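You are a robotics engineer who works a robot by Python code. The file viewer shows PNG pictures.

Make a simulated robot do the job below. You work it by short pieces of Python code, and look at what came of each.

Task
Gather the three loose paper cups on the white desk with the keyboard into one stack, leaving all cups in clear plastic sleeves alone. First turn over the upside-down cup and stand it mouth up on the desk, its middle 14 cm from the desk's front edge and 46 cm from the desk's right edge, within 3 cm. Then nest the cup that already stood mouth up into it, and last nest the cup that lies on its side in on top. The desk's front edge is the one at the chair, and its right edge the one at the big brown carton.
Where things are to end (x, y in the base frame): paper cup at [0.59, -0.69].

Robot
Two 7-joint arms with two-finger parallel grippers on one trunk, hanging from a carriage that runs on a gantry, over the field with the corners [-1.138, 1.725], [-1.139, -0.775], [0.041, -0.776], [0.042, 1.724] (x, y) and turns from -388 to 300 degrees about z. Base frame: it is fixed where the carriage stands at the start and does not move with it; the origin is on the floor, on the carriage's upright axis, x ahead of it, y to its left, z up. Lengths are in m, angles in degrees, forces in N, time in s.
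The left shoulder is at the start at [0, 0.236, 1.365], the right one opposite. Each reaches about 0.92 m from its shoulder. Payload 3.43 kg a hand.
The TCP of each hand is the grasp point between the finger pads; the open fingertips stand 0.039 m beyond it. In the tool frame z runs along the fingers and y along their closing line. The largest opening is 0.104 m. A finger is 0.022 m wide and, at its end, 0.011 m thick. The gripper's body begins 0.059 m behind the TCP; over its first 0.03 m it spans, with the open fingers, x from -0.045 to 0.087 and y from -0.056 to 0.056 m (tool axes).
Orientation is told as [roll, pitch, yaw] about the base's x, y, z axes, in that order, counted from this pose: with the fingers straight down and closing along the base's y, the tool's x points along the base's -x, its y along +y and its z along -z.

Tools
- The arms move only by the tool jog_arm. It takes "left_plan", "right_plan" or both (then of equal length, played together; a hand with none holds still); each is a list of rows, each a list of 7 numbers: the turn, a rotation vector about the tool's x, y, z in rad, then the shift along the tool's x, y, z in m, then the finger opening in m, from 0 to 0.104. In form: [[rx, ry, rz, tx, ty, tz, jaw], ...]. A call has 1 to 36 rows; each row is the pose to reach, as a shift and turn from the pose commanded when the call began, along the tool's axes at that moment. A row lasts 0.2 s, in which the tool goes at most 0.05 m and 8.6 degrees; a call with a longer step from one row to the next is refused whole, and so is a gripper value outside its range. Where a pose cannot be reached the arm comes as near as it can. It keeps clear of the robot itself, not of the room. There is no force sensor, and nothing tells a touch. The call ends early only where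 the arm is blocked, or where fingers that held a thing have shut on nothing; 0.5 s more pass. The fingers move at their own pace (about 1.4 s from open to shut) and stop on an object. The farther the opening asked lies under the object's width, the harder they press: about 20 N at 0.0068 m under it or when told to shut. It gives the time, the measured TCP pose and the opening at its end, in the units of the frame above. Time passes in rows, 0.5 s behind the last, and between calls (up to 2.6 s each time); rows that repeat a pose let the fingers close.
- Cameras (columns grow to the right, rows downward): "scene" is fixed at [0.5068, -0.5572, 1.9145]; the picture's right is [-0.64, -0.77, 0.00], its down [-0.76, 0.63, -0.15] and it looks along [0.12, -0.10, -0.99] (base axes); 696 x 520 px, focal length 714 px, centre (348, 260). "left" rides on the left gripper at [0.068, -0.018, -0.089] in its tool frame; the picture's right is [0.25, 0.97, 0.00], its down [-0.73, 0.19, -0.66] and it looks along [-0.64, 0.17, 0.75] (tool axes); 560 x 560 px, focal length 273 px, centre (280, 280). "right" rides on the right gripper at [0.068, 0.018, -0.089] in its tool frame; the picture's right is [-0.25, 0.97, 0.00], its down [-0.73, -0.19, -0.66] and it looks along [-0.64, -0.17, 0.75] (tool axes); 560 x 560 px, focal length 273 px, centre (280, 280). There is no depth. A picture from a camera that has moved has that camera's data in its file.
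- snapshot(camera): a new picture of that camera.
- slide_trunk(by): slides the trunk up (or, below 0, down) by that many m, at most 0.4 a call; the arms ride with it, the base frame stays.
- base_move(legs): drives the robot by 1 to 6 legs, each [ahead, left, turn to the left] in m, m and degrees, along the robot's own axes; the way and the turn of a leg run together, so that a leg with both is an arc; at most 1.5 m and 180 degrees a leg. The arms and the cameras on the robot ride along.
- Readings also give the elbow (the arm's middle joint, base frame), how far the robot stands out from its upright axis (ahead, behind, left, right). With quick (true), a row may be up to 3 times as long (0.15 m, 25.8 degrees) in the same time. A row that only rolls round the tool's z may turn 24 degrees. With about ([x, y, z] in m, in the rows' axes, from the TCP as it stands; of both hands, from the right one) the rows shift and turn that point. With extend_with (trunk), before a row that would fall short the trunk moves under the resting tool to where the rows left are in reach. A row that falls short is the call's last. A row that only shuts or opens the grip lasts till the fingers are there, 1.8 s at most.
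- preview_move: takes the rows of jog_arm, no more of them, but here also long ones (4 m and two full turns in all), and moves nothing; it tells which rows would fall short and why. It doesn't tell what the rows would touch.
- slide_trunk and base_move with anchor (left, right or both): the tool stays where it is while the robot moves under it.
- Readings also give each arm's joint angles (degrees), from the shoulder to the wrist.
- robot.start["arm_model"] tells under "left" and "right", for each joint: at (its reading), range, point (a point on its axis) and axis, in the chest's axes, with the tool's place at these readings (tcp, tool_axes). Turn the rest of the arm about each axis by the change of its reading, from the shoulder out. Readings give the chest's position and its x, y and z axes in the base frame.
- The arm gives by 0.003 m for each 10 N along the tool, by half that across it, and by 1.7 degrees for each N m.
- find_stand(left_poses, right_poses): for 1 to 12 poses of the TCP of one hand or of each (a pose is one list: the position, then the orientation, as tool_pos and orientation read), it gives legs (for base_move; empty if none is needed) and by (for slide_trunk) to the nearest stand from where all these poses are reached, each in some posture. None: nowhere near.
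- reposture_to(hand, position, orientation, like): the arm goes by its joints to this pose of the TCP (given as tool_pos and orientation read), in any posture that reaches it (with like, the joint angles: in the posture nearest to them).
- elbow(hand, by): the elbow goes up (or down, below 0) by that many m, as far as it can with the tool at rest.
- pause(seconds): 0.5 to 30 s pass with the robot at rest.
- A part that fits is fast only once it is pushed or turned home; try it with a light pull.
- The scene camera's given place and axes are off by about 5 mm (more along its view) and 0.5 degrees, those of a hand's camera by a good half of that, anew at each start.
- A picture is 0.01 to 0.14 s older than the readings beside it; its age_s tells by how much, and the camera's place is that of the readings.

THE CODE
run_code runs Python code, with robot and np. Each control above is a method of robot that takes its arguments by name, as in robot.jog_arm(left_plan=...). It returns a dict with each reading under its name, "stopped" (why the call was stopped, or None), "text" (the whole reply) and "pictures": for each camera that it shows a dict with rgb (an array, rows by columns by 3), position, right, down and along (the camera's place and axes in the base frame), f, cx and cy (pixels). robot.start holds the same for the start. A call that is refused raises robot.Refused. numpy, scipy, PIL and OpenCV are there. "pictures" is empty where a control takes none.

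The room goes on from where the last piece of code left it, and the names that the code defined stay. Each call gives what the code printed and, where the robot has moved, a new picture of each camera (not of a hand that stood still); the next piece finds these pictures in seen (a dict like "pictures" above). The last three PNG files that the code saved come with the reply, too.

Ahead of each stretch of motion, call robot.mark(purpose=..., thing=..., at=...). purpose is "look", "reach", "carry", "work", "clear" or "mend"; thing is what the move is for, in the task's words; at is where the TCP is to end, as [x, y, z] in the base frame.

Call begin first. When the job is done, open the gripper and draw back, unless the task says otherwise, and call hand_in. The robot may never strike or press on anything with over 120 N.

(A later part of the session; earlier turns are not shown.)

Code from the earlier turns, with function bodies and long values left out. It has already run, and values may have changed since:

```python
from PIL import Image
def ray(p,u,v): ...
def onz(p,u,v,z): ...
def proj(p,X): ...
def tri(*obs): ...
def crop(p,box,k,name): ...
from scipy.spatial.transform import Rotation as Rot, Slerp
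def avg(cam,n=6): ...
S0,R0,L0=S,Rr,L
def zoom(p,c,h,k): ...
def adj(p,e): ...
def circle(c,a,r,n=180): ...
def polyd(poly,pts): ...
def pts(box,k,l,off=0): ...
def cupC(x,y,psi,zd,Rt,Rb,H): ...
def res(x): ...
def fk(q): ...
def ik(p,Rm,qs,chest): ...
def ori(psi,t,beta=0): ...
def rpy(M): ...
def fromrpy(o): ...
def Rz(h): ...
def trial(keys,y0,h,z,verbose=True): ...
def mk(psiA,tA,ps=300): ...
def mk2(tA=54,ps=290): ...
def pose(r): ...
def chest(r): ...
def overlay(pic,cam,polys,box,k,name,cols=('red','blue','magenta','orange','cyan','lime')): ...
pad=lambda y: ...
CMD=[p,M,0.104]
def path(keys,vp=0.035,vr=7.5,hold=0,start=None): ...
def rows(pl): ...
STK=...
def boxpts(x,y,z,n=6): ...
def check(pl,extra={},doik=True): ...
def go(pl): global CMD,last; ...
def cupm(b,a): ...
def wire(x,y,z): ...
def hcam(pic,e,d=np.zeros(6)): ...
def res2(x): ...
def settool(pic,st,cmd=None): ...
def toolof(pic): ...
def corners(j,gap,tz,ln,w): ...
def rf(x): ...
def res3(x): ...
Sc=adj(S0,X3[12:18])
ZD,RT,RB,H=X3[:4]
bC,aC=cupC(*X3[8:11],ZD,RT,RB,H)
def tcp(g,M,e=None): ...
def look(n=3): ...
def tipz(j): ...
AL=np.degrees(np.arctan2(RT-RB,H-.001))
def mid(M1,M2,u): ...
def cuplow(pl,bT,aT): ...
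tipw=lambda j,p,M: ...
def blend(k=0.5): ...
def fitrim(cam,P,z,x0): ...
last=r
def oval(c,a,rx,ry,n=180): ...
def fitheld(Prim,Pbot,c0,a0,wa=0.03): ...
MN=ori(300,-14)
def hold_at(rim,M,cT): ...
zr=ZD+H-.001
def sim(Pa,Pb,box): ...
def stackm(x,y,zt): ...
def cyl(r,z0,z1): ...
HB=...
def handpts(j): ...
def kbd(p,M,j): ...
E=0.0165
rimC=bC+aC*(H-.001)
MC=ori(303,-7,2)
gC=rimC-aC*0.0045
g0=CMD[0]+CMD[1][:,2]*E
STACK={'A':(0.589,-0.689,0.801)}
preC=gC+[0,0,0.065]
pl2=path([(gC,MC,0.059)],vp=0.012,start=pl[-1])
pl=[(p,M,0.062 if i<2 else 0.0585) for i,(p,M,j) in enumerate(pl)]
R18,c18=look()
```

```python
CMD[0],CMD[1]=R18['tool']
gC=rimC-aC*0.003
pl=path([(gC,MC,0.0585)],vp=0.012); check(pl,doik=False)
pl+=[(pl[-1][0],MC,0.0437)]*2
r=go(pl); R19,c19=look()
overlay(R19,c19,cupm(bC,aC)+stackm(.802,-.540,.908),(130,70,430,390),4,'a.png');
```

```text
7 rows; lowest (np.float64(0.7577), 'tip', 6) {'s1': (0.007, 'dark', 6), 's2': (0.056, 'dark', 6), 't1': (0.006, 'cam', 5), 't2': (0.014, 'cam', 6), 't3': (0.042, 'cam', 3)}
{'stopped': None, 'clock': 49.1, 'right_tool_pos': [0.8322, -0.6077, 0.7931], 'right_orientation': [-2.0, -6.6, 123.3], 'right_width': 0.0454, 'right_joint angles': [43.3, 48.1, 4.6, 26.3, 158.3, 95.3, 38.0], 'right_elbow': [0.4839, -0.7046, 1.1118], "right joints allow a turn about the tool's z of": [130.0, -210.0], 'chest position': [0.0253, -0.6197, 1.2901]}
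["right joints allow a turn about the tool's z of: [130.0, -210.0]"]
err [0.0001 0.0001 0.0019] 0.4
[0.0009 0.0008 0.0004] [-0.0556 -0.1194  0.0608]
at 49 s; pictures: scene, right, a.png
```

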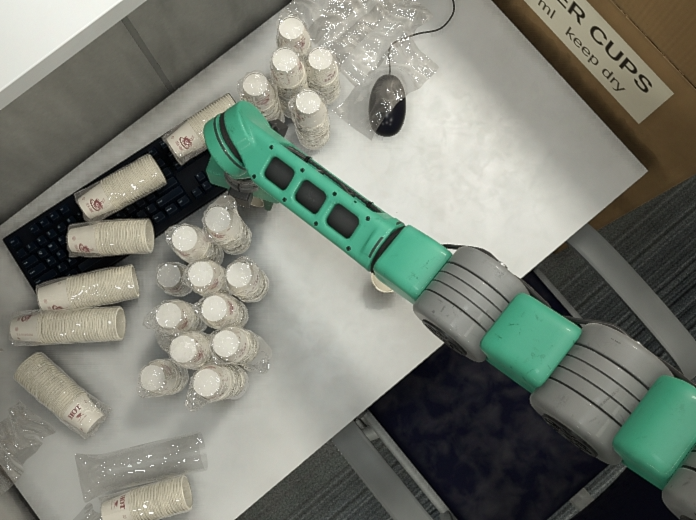

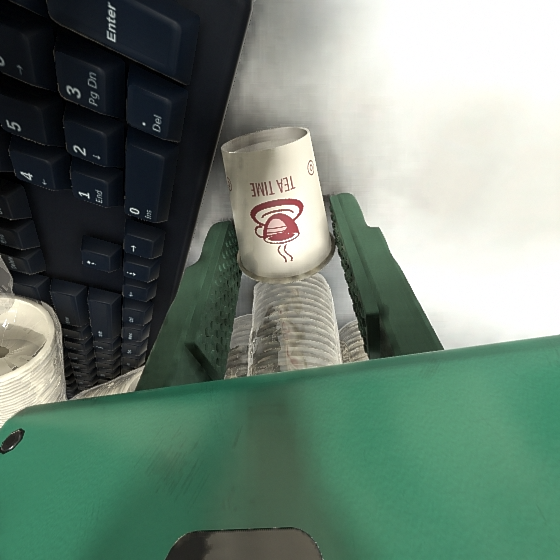

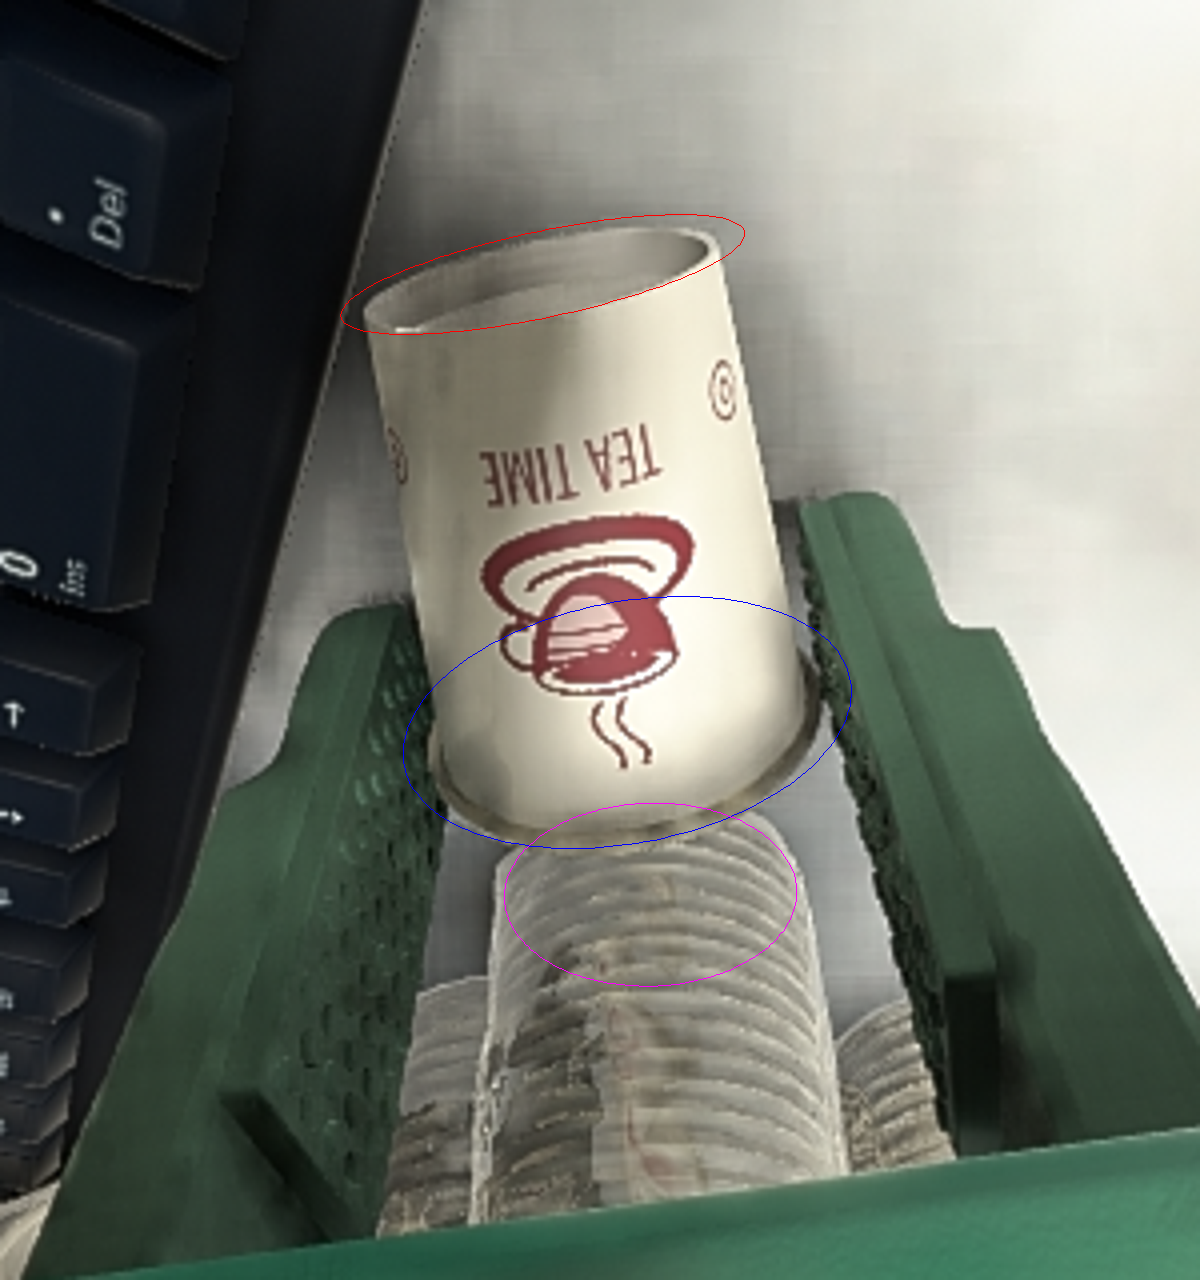

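```python
CMD[0],CMD[1]=R19['tool']; J=0.0437
p0,M0=R19['tool']; g0=p0+M0[:,2]*E
rimT=M0.T@(rimC-p0); aCT=M0.T@aC; print(rimT,aCT)
dy=28; ML=Rz(dy)@M0; rimL=np.array([0.722,-0.648,rimC[2]]); aL=Rz(dy)@aC; PS=np.degrees(np.arctan2(aL[1],aL[0]))+180; print(PS)
gL=hold_at(rimL,ML,rimT)
plA=path([(g0+[-0.002,-0.001,0.02],M0,J)],vp=0.014)
plB=path([(g0+[-0.012,-0.007,0.058],M0,J,0.6),((0.765,-0.637,0.83),mid(M0,ML,.35),J,0.8),(gL+[0.002,0,0.018],ML,J,0.8),(gL,ML,J,0.3)],vp=0.028,start=plA[-1])
check(plA+plB,STACK)
MR=ori(PS,50); plC=path([(rimL,MR,0.062)],start=(plB[-1][0],ML,0.062)); check(plC,STACK,False)
MN2=ori(300,50-(90-AL)); zs=zr+0.0035
plD=path([(rimL+[0,0,0.03],mid(MR,MN2,.08),J),((0.65,-0.67,0.865),mid(MR,MN2,.7),J),((0.589,-0.689,zs+H+.008),MN2,J),((0.589,-0.689,zs+.018),MN2,J)],start=plC[-1]); check(plD,STACK,False)
check(plA+plB+plC+plD)
print(robot.preview_move(right_plan=rows((plA+plB+plC+plD)[1::2]))['text'])
```

```text
[-0.0029  0.0001  0.0174] [-0.996  -0.0797 -0.0397]
326.7382174258911
15 rows; lowest (np.float64(0.7617), 'tip', 14) {'s1': (0.006, 'dark', 0), 's2': (0.055, 'dark', 0), 's3': (0.052, 'body', 14), 't1': (0.007, 'cam', 0), 't2': (0.014, 'cam', 0), 't3': (0.043, 'cam', 0)}
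ik err 0.0 min [ 43.  12.   4.  29. 142.  97.  -4.] max [ 45.  47.  22.  62. 157. 127.  37.] elbow x 0.371
9 rows; lowest (np.float64(0.7567), 'tip', 5) {'s1': (0.049, 'body', 3), 's3': (0.026, 'body', 8), 's6': (0.059, 'wrist', 7), 's8': (0.049, 'wrist', 8), 't1': (0.04, 'cam', 0), 'A': (0.023, 'body', 8)}
14 rows; lowest (np.float64(0.7757), 'tip', 0) {'s1': (0.057, 'body', 1), 's3': (0.025, 'body', 1), 's6': (0.058, 'wrist', 0), 's8': (0.052, 'wrist', 0), 'A': (0.001, 'tip', 13)}
38 rows; lowest (np.float64(0.7567), 'tip', 20) {'s1': (0.006, 'dark', 0), 's2': (0.055, 'dark', 0), 's3': (0.025, 'body', 25), 's6': (0.058, 'wrist', 24), 's8': (0.049, 'wrist', 23), 't1': (0.007, 'cam', 0), 't2': (0.014, 'cam', 0), 't3': (0.043, 'cam', 0)}
ik err 0.0 min [ 25. -20.   4.  29. 110.  81.  -6.] max [ 59.  47.  47.  89. 157. 160.  50.] elbow x 0.249
every row is in reach
at 49 s; pictures: scene
```

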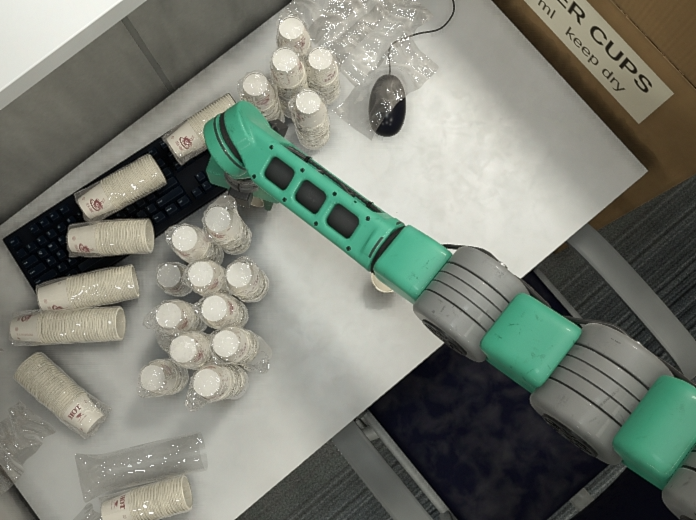

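```python
robot.mark(purpose="carry",thing="paper cup that lies on its side",at=[float(x) for x in plB[-1][0]])
r=go(plA); R20,c20=look(1); sc=sim(R19,R20,(235,125,320,285)); print('sim',sc)
if sc>0.8 and r['right_width']>0.0446 and r['stopped'] is None:
    r=go(plB); R20,c20=look()
p,M=R20['tool']
overlay(R20,c20,cupm(p+M@(rimT-aCT*(H-.001)),M@aCT),(130,70,430,390),4,'a.png');
```

```text
{'stopped': None, 'clock': 50.2, 'right_tool_pos': [0.8306, -0.6089, 0.8143], 'right_orientation': [-2.2, -6.8, 123.3], 'right_width': 0.0449, 'right_joint angles': [43.3, 43.0, 10.0, 30.7, 155.6, 101.5, 35.8], 'right_elbow': [0.474, -0.7076, 1.1044], "right joints allow a turn about the tool's z of": [130.0, -210.0], 'chest position': [0.0253, -0.6197, 1.2901]}
["right joints allow a turn about the tool's z of: [130.0, -210.0]"]
err [ 0.0003 -0.0003  0.0021] 0.18
[ 0.0006 -0.0004 -0.0003] [-0.0541 -0.0129  0.0675]
sim 0.9708002145611621
{'stopped': None, 'clock': 53.0, 'right_tool_pos': [0.7258, -0.6518, 0.793], 'right_orientation': [-2.0, -6.7, 151.3], 'right_width': 0.0449, 'right_joint angles': [45.1, 8.8, 30.1, 53.2, 145.7, 118.5, -1.4], 'right_elbow': [0.3715, -0.7309, 1.0316], "right joints allow a turn about the tool's z of": [170.0, -170.0], 'chest position': [0.0253, -0.6197, 1.2901]}
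["right joints allow a turn about the tool's z of: [170.0, -170.0]"]
err [-0.0003 -0.001   0.0008] 0.08
[0.     0.0002 0.0003] [-0.0457  0.0639 -0.1046]
at 53 s; pictures: scene, right, a.png
```

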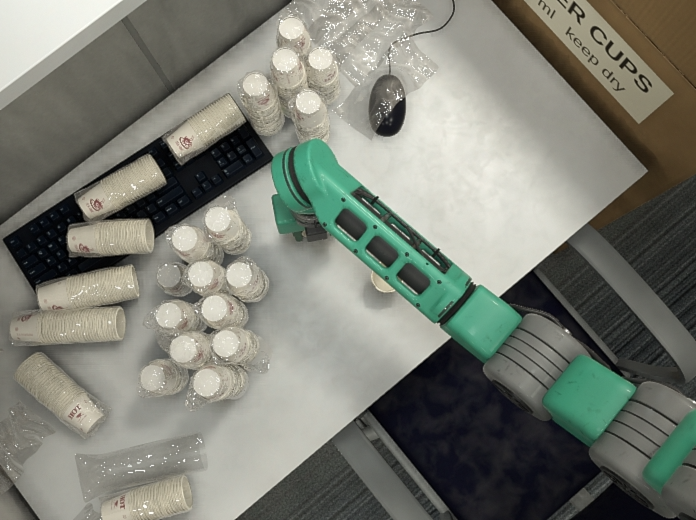

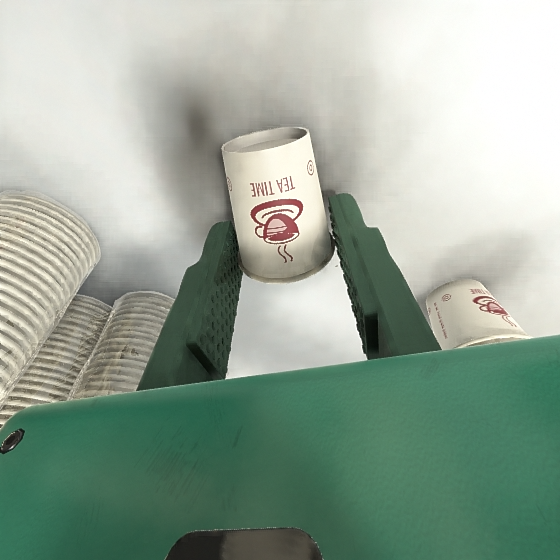

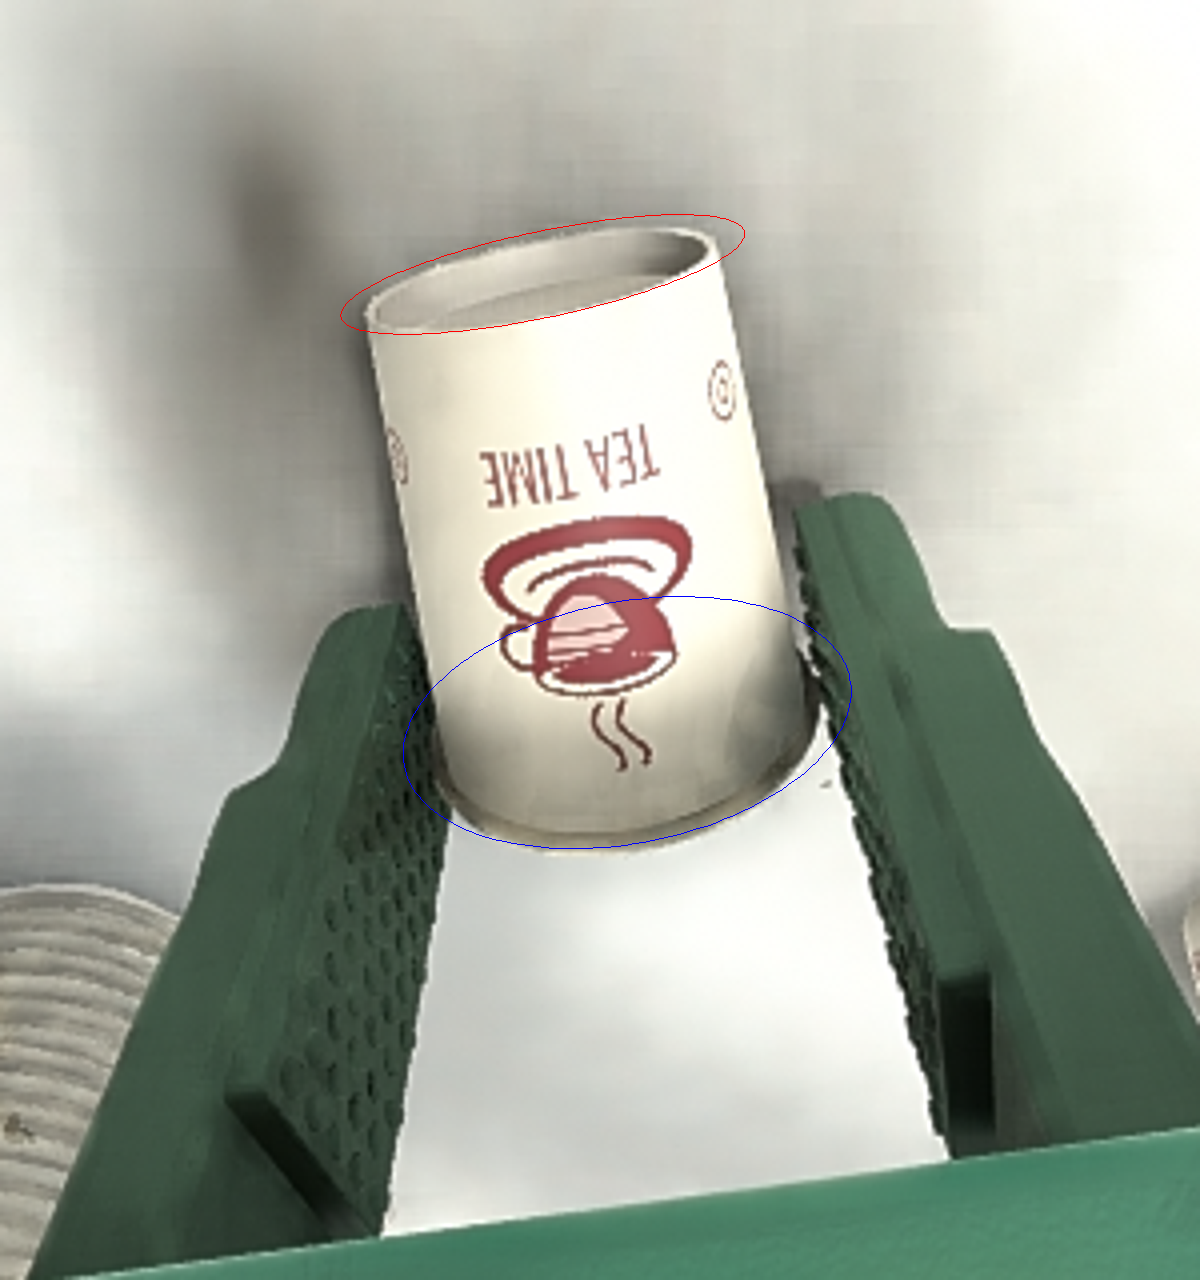

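```python
CMD[0],CMD[1]=R20['tool']; rimL=CMD[0]+CMD[1]@rimT; rimL[2]=rimC[2]; E=0.016
robot.mark(purpose="reach",thing="paper cup that lies on its side",at=[float(x) for x in tcp(rimL,MR)])
r=go([(CMD[0],CMD[1],0.063)])
if r['right_width']<0.058: last=robot.pause(seconds=0.6); print(last['right_width'])
if last['right_width']>0.058:
    r=go(path([(rimL,MR,0.063)]))
R21,c21=look()
overlay(R21,c21,cupm(rimL-aL*(H-.001),aL),(170,80,400,330),5,'a.png');
```

```text
{'stopped': None, 'clock': 53.7, 'right_tool_pos': [0.7246, -0.651, 0.7917], 'right_orientation': [-2.0, -6.7, 151.3], 'right_width': 0.0634, 'right_joint angles': [45.2, 8.9, 30.0, 53.1, 145.8, 118.2, -1.3], 'right_elbow': [0.3695, -0.7326, 1.0281], "right joints allow a turn about the tool's z of": [170.0, -170.0], 'chest position': [0.0253, -0.6197, 1.2901]}
["right joints allow a turn about the tool's z of: [170.0, -170.0]"]
err [-0.0013  0.0003 -0.0009] 0.05
{'stopped': None, 'clock': 56.0, 'right_tool_pos': [0.7108, -0.6418, 0.7861], 'right_orientation': [-0.1, 50.1, 146.8], 'right_width': 0.0634, 'right_joint angles': [24.7, -11.8, 23.8, 74.8, 109.7, 79.8, 51.7], 'right_elbow': [0.2496, -0.7385, 0.9832], "right joints allow a turn about the tool's z of": [120.0, -230.0], 'chest position': [0.0254, -0.6197, 1.2901]}
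["right joints allow a turn about the tool's z of: [120.0, -230.0]"]
err [-0.0008 -0.0001  0.0006] 0.18
[ 0.0008 -0.0002  0.0003] [ 0.0098  0.0669 -0.0833]
at 56 s; pictures: scene, right, a.png
```

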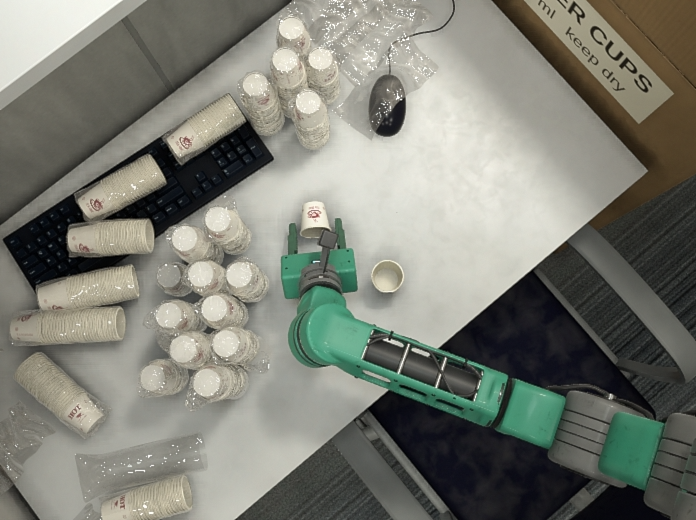

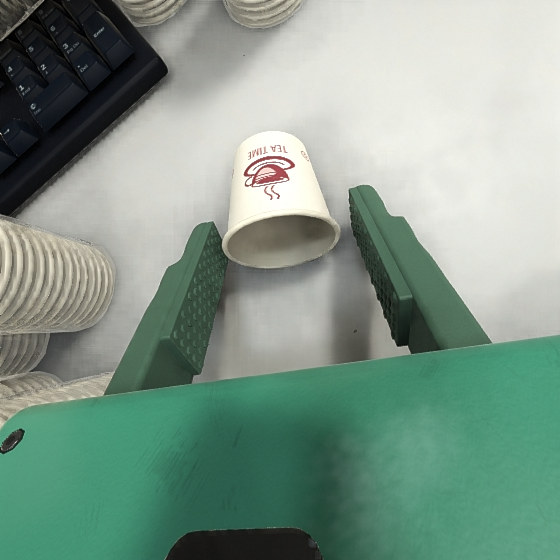

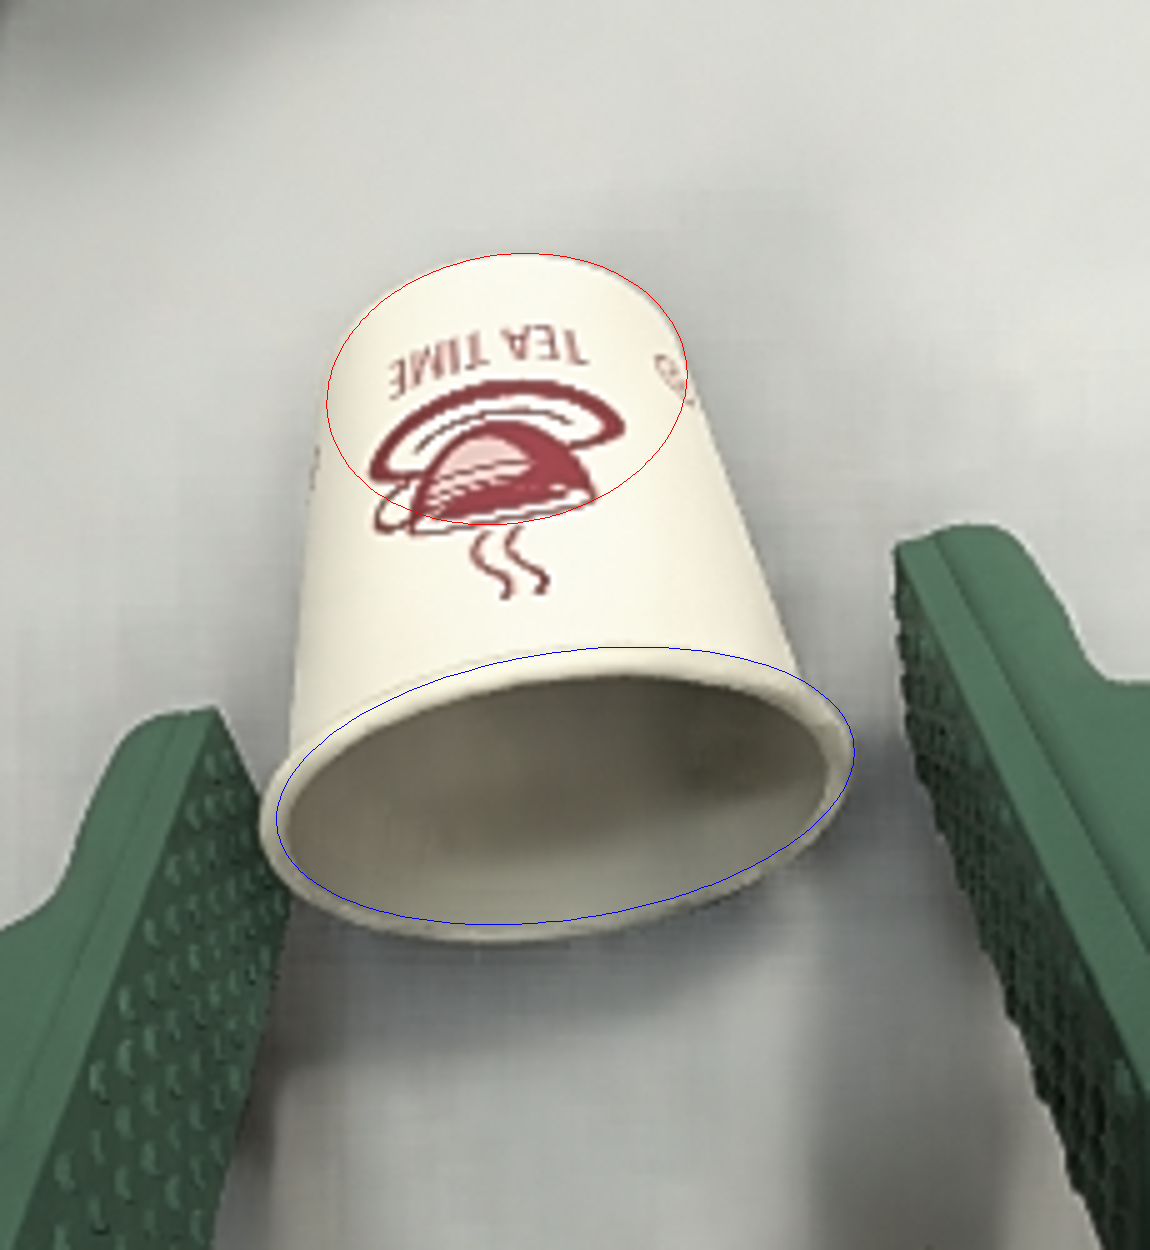

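```python
r=go([(CMD[0],CMD[1],J)]*2)
if r['right_width']>0.047: last=robot.pause(seconds=0.6); print(last['right_width'])
R22,c22=look()
overlay(R22,c22,[],(170,80,400,330),5,'a.png');
S22=avg('scene',4); overlay(S22,Sc,[circle([.589,-.6885,zs],[0,0,1],RT)],(362,251,412,301),12,'b.png');
```

```text
{'stopped': None, 'clock': 57.2, 'right_tool_pos': [0.7109, -0.6417, 0.7862], 'right_orientation': [0.0, 50.1, 146.8], 'right_width': 0.0451, 'right_joint angles': [24.7, -11.8, 23.8, 74.7, 109.6, 79.8, 51.7], 'right_elbow': [0.2496, -0.7385, 0.9832], "right joints allow a turn about the tool's z of": [120.0, -230.0], 'chest position': [0.0253, -0.6197, 1.2901]}
["right joints allow a turn about the tool's z of: [120.0, -230.0]"]
err [-0.0007  0.      0.0007] 0.12
[ 0.0009 -0.0002  0.0003] [ 0.0121  0.0494 -0.0478]
at 57 s; pictures: scene, right, a.png, b.png
```

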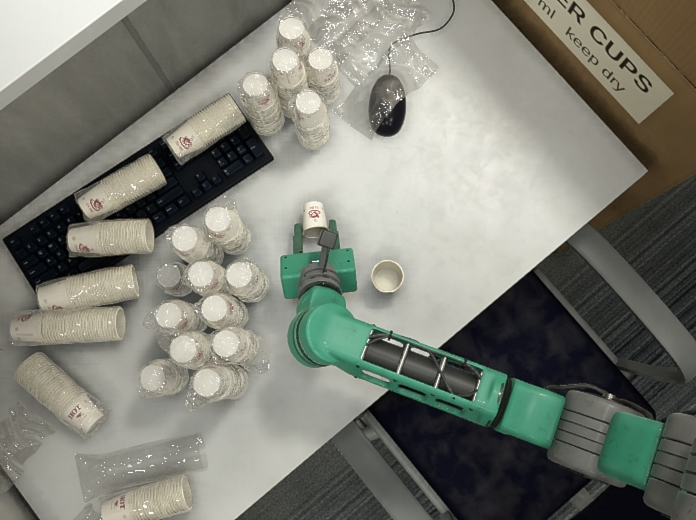

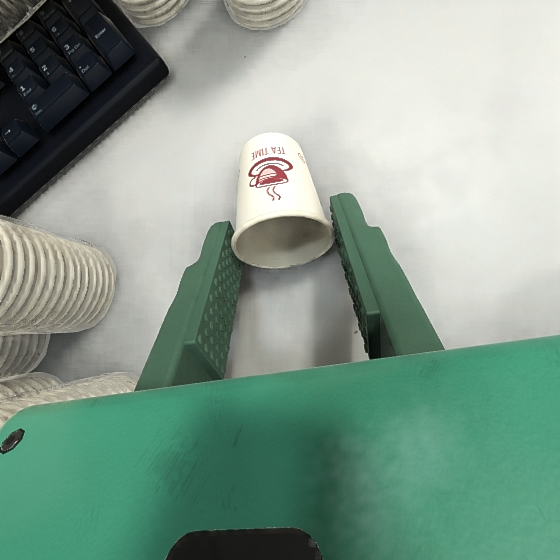

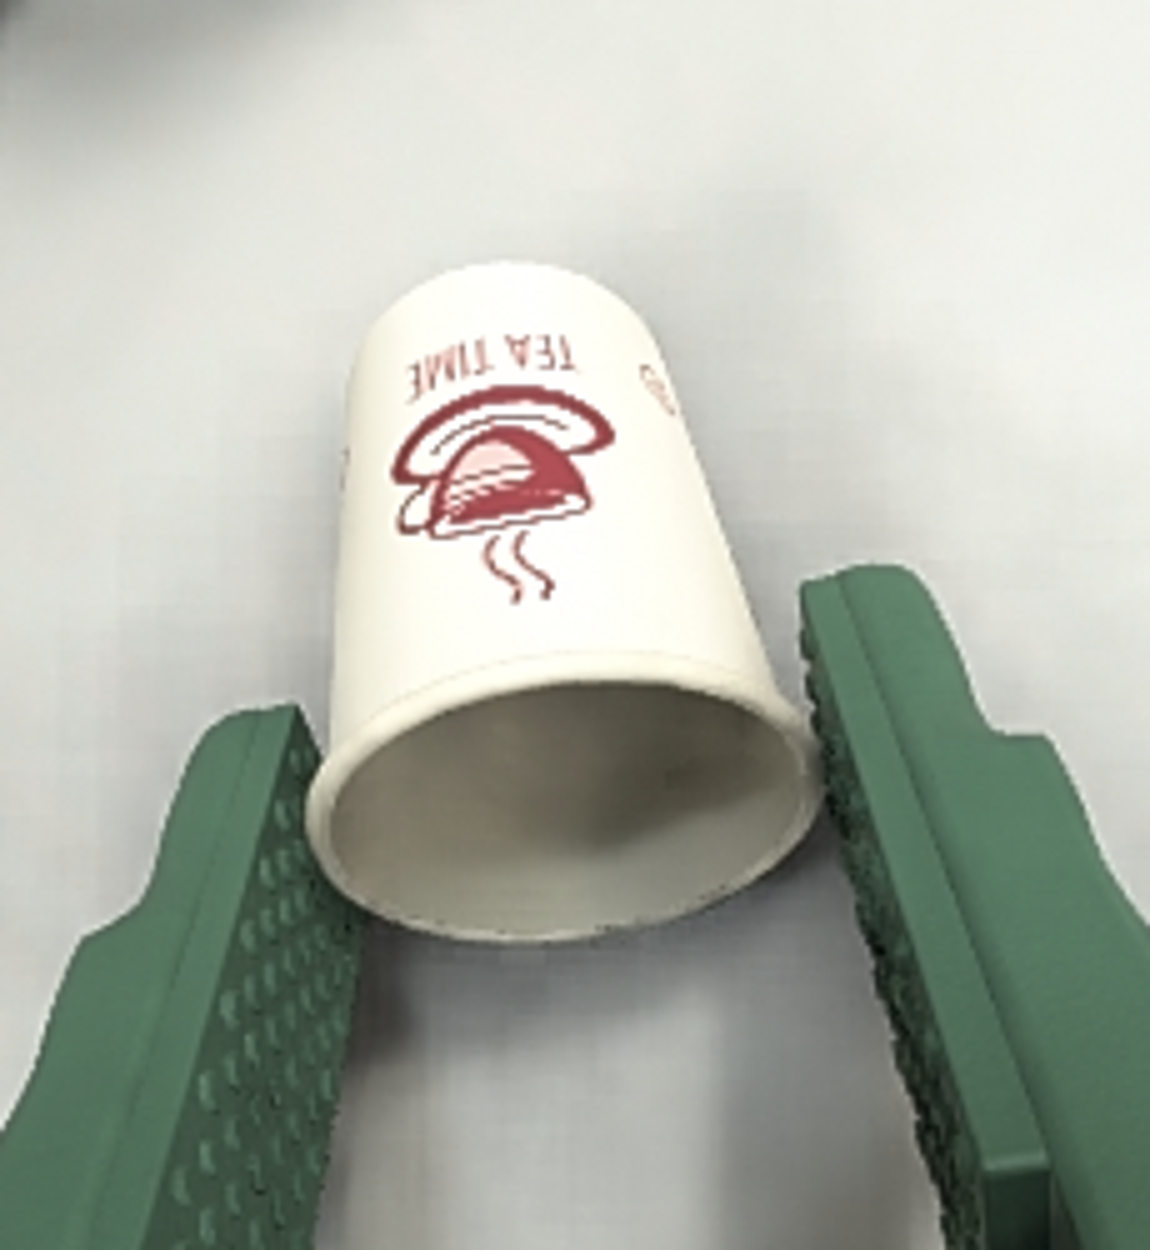

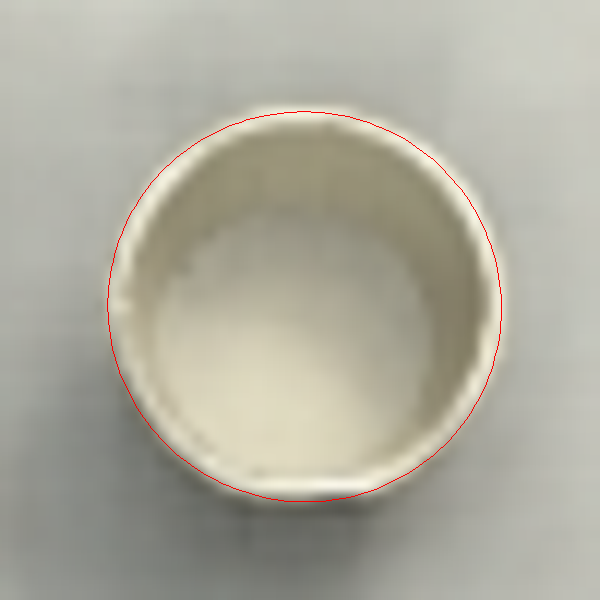

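```python
CMD[0],CMD[1]=R22['tool']; p0,M0=R22['tool']; g0=p0+M0[:,2]*E
cC,aC2=fitheld(pts((170,80),5,[(305,820),(350,735),(470,672),(600,652),(720,668),(800,720),(822,785),(770,862),(660,920),(530,943),(410,928),(335,885)]),pts((170,80),5,[(515,260),(430,282),(370,335),(595,280),(645,325)]),np.array([0,0,E]),M0.T@aL,0.008)
print(cC,aC2,M0@aC2,aL)
v=MN2@aC2; MN2=Rot.from_rotvec(np.cross(v,[0,0,1.])).as_matrix()@MN2; print(v,MN2@aC2)
A4=np.array([0.5893,-0.6890]); g1=hold_at([*A4,zs+H+0.008],MN2,cC)
plA=path([(g0+[0,0,0.016],M0,J)],vp=0.016)
plD=path([(g0+[-0.012,-0.012,0.045],mid(M0,MN2,.3),J),((0.655,-0.678,0.862),mid(M0,MN2,.75),J),(g1,MN2,J,0.9)],vp=0.026,start=plA[-1])
check(plA+plD,STACK)
Pc=np.vstack(cupm(cC-aC2*(H-.001),aC2))
dd=[round(float(np.min(np.linalg.norm((Pc@M.T+p)[:,None]-circle([*A4,zs],[0,0,1],RT)[None],axis=2))),3) for p,M,j in plD]; lo=cuplow(plD,cC-aC2*(H-.001),aC2); print(dd,lo)
t=robot.preview_move(right_plan=rows(plA+plD))['text']; print(t)
if 'every row' in t and min(dd)>0.008 and lo.min()>0.008:
    robot.mark(purpose="carry",thing="paper cup that lies on its side",at=[float(x) for x in tcp(hold_at([*A4,zs+0.02],MN2,cC),MN2)])
    r=go(plA); R23,c23=look(1); sc=sim(R22,R23,(240,125,325,275)); print('sim',sc)
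    if sc>0.8 and r['right_width']>0.0445:
        r=go(plD); R23,c23=look()
    p,M=R23['tool']
    overlay(R23,c23,cupm(p+M@(cC-aC2*(H-.001)),M@aC2)+[circle([*A4,ZD],[0,0,1],RB),circle([*A4,zs],[0,0,1],RT)],(170,40,400,290),5,'a.png');
```

```text
[-0.3 -0.3  0.2  0.6  1.1 -0.7 -0.5 -1.6 -0.3  1.3  1.9  0.8  0.7 -1.
 -1.4  1.   0.2  0.2 -3.1 -0.1  0.2  0.  -0.9] 0.02244856533612052
[0.0005 0.0001 0.0133] [-0.4902  0.0018 -0.8716] [-0.8231  0.5372  0.1841] [-0.8254  0.5414  0.1598]
[ 0.0094 -0.0199  0.9998] [ 0. -0.  1.]
16 rows; lowest (np.float64(0.7633), 'tip', 0) {'s3': (0.027, 'body', 2), 's8': (0.049, 'wrist', 0), 'A': (0.023, 'body', 0)}
ik err 0.0 min [ 25. -23.  24.  70. 110.  80.  -1.] max [ 58. -12.  53.  81. 141. 155.  51.] elbow x 0.248
[0.091, 0.087, 0.082, 0.077, 0.071, 0.067, 0.064, 0.058, 0.042, 0.025, 0.014, 0.012, 0.012] [0.0194 0.0234 0.0277 0.0324 0.0387 0.0467 0.0548 0.0615 0.0649 0.065
 0.0638 0.0609 0.0586]
every row is in reach
{'stopped': None, 'clock': 58.3, 'right_tool_pos': [0.7127, -0.642, 0.8025], 'right_orientation': [-0.1, 50.1, 146.8], 'right_width': 0.0451, 'right_joint angles': [24.7, -12.8, 25.2, 76.6, 109.6, 81.7, 49.2], 'right_elbow': [0.2468, -0.7391, 0.9801], "right joints allow a turn about the tool's z of": [120.0, -230.0], 'chest position': [0.0253, -0.6197, 1.2901]}
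["right joints allow a turn about the tool's z of: [120.0, -230.0]"]
err [ 0.0013 -0.0003  0.0006] 0.15
[-0.0004 -0.0009 -0.0013] [ 0.0739  0.0669 -0.1451]
sim 0.9768251278821118
{'stopped': None, 'clock': 61.5, 'right_tool_pos': [0.5928, -0.6932, 0.8659], 'right_orientation': [0.2, -29.4, 120.1], 'right_width': 0.0451, 'right_joint angles': [58.3, -20.6, 48.9, 73.1, 138.5, 157.5, -3.3], 'right_elbow': [0.2709, -0.7591, 1.0169], "right joints allow a turn about the tool's z of": [180.0, -180.0], 'chest position': [0.0253, -0.6197, 1.2901]}
["right joints allow a turn about the tool's z of: [180.0, -180.0]"]
err [ 0.0004  0.001  -0.0005] 0.22
[-0.     -0.0001 -0.0006] [-0.0377  0.1473  0.0809]
at 61 s; pictures: scene, right, a.png
```

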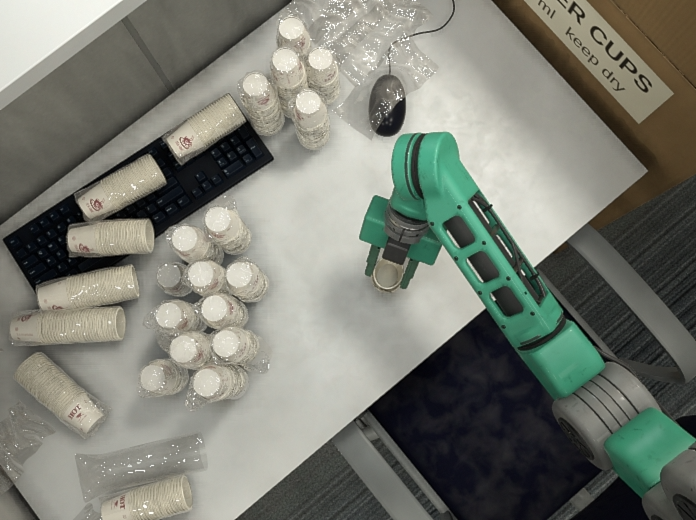

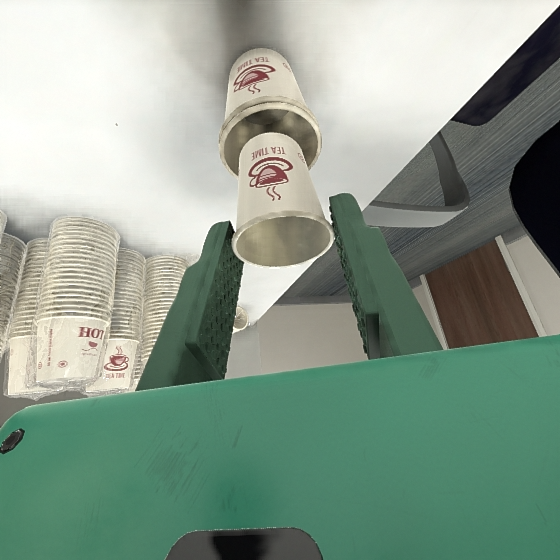

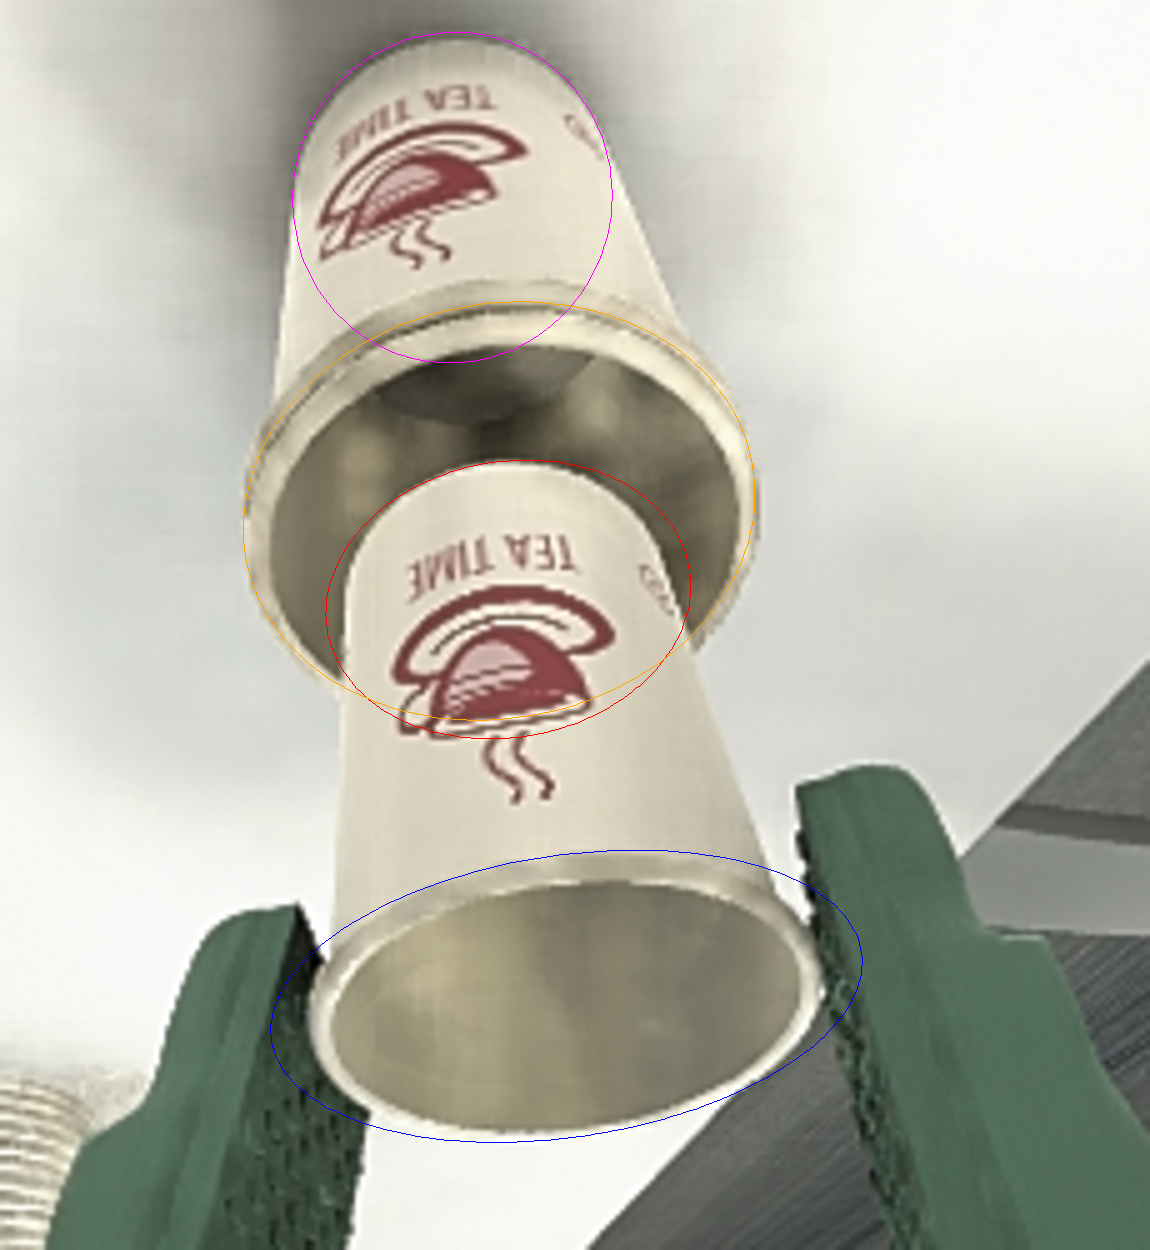

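```python
CMD[0],CMD[1]=R23['tool']
g2=hold_at([A4[0]-.0002,A4[1]+.0002,zs+0.021],MN2,cC)
pl=path([(g2+[0,0,0.018],MN2,J),(g2,MN2,J,0.7)],vp=0.016); check(pl,doik=False)
r=go(pl); R24,c24=look(2)
robot.mark(purpose="clear",thing="paper cup that lay on its side",at=[float(x) for x in CMD[0]])
r=go([(CMD[0],CMD[1],0.066)])
if r['right_width']<0.06: last=robot.pause(seconds=0.6); print(last['right_width'])
R25,c25=look()
ms=[circle([*A4,ZD],[0,0,1],RB),circle([*A4,zs+.0035],[0,0,1],RT)]
W=Image.new('RGB',(1600,1050)); W.paste(overlay(R24,c24,[],(200,80,360,290),5,None),(0,0)); W.paste(overlay(R25,c25,ms,(200,80,360,290),5,None),(800,0)); W.save('a.png')
```

```text
4 rows; lowest (np.float64(0.8023), 'tip', 3) {}
{'stopped': None, 'clock': 62.6, 'right_tool_pos': [0.5931, -0.6953, 0.8316], 'right_orientation': [0.2, -29.5, 119.7], 'right_width': 0.0451, 'right_joint angles': [58.3, -17.5, 41.3, 74.2, 145.4, 148.8, 2.8], 'right_elbow': [0.2693, -0.7575, 1.0051], "right joints allow a turn about the tool's z of": [170.0, -180.0], 'chest position': [0.0253, -0.6197, 1.2901]}
["right joints allow a turn about the tool's z of: [170.0, -180.0]"]
err [ 0.0009 -0.0013 -0.0007] 0.26
[0.0002 0.0005 0.    ] [ 0.04    0.0807 -0.0828]
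{'stopped': None, 'clock': 63.5, 'right_tool_pos': [0.593, -0.6953, 0.8315], 'right_orientation': [0.2, -29.5, 119.7], 'right_width': 0.0662, 'right_joint angles': [58.3, -17.5, 41.2, 74.2, 145.4, 148.8, 2.8], 'right_elbow': [0.2693, -0.7575, 1.0051], "right joints allow a turn about the tool's z of": [170.0, -180.0], 'chest position': [0.0253, -0.6197, 1.2901]}
["right joints allow a turn about the tool's z of: [170.0, -180.0]"]
err [ 0.0008 -0.0013 -0.0008] 0.26
[ 0.0002  0.0005 -0.    ] [ 0.04    0.083  -0.0837]
at 64 s; pictures: scene, right, a.png
```

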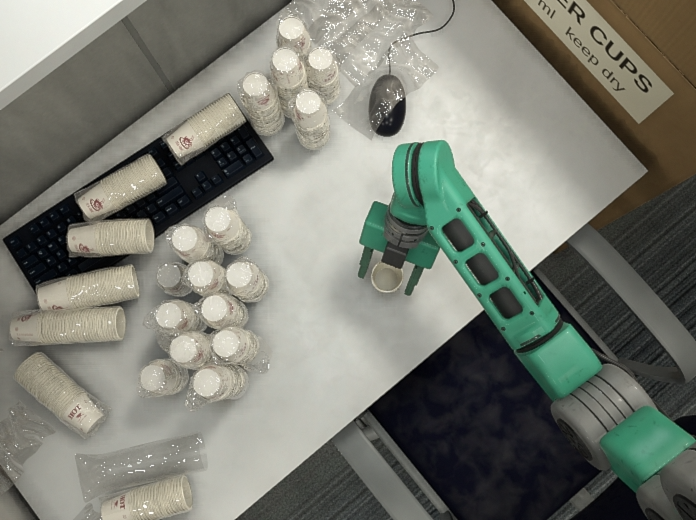

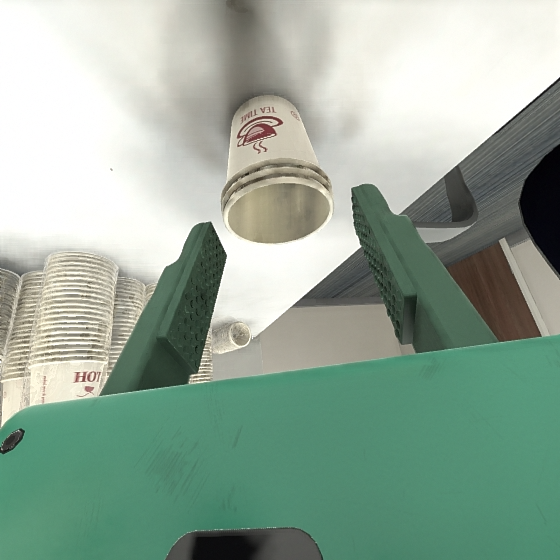

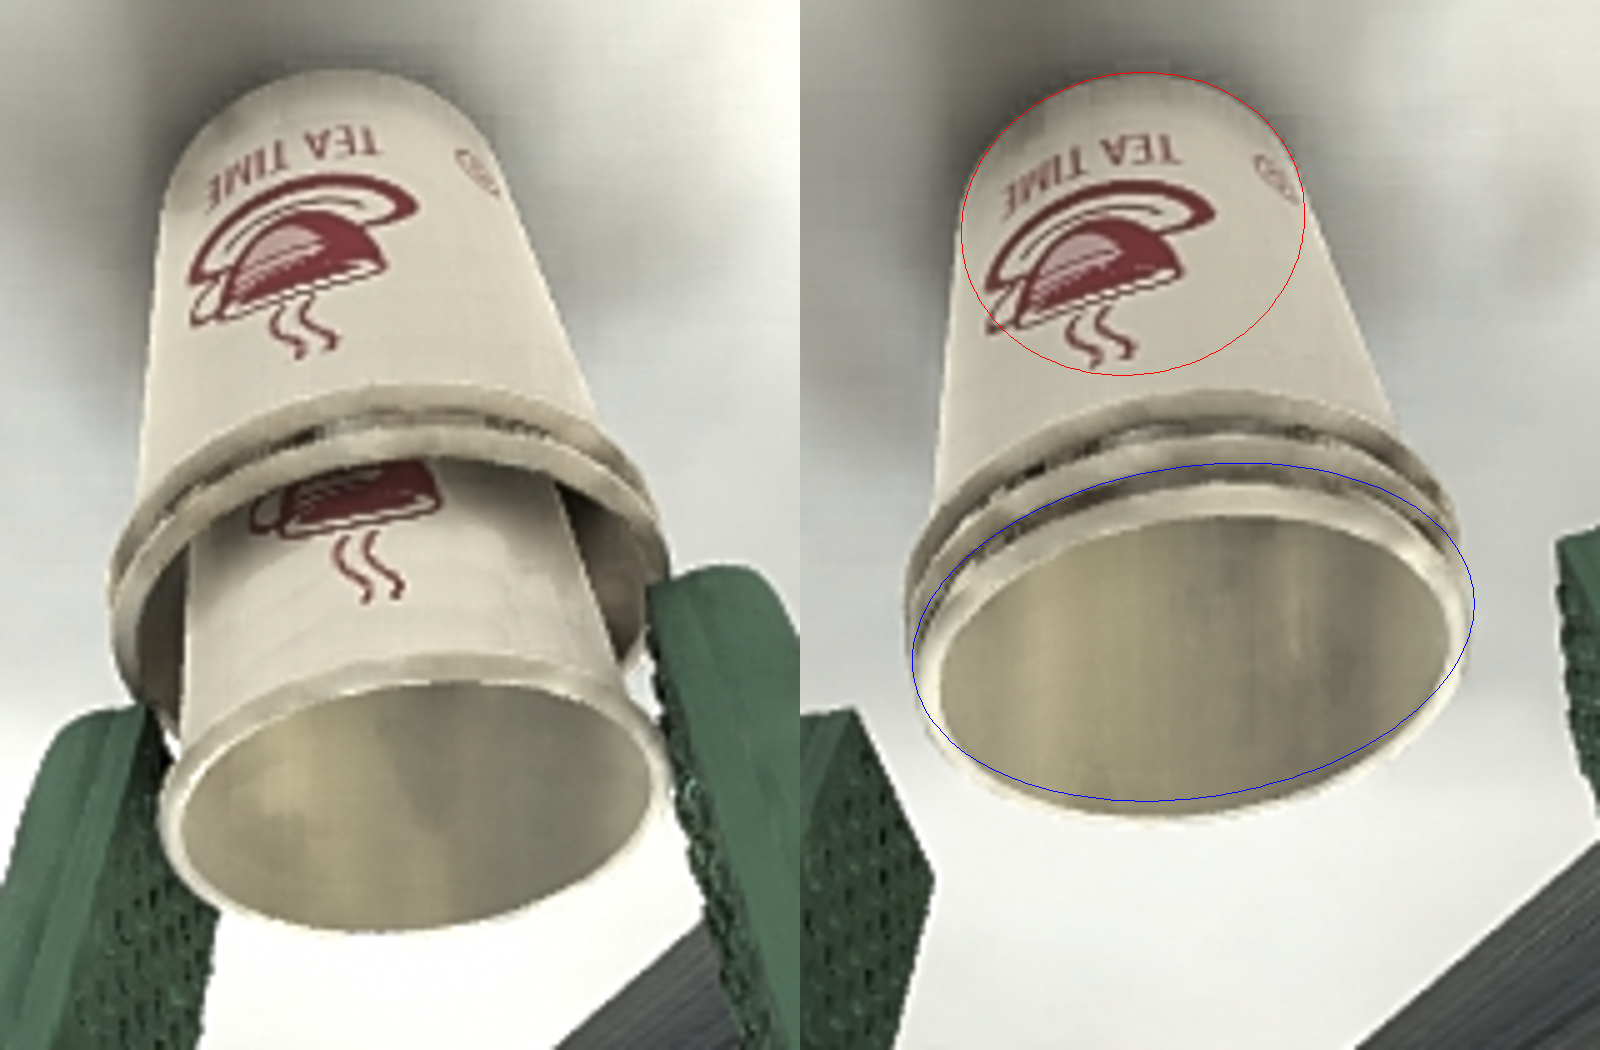

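```python
g0=CMD[0]+CMD[1][:,2]*E; ME=ori(297,-10); gE=np.array([0.62,-0.81,0.93])
pl=path([(g0-MN2[:,2]*0.035,mid(MN2,ME,.1),0.08,0.6),(gE,ME,0.104)])
check(pl,{'A':(0.589,-0.689,0.806)}); t=robot.preview_move(right_plan=rows(pl))['text']; print(t)
if 'every row' in t:
    robot.mark(purpose="clear",thing="stack of paper cups",at=[float(x) for x in pl[-1][0]])
    r=go(pl)
SE=avg('scene',5); RE,cE=look()
d=np.clip(128+(SE['rgb'].astype(float)-S0['rgb'])*2,0,255).astype(np.uint8); Image.fromarray(d).resize((1392,1040)).save('a.png')
overlay(SE,Sc,[circle([.589,-.6885,zs+.005],[0,0,1],RT)],(362,251,412,301),12,'b.png')
c=onz(Sc,387.5,276.5,zs+.005); k=onz(Sc,647.5,171,ZD); print(c,c[:2]-k[:2])
```

```text
7 rows; lowest (np.float64(0.8064), 'tip', 0) {'A': (0.005, 'tip', 0)}
ik err 0.0 min [ 58. -30.  44.  64. 121. 151. -13.] max [ 67. -18.  76.  74. 144. 157.   1.] elbow x 0.269
every row is in reach
{'stopped': None, 'clock': 65.4, 'right_tool_pos': [0.6199, -0.8138, 0.9448], 'right_orientation': [0.0, -10.1, 116.7], 'right_width': 0.1039, 'right_joint angles': [66.7, -26.7, 69.2, 69.0, 116.3, 162.2, -17.8], 'right_elbow': [0.282, -0.7683, 1.0509], "right joints allow a turn about the tool's z of": [190.0, -170.0], 'chest position': [0.0253, -0.6196, 1.2901]}
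["right joints allow a turn about the tool's z of: [190.0, -170.0]"]
err [-0.0014 -0.0013 -0.001 ] 0.32
[-0.0014 -0.001  -0.0013] [ 0.0893  0.0993 -0.1067]
[ 0.5886 -0.6881  0.8045] [0.1381 0.4578]
at 65 s; pictures: scene, right, a.png, b.png
```

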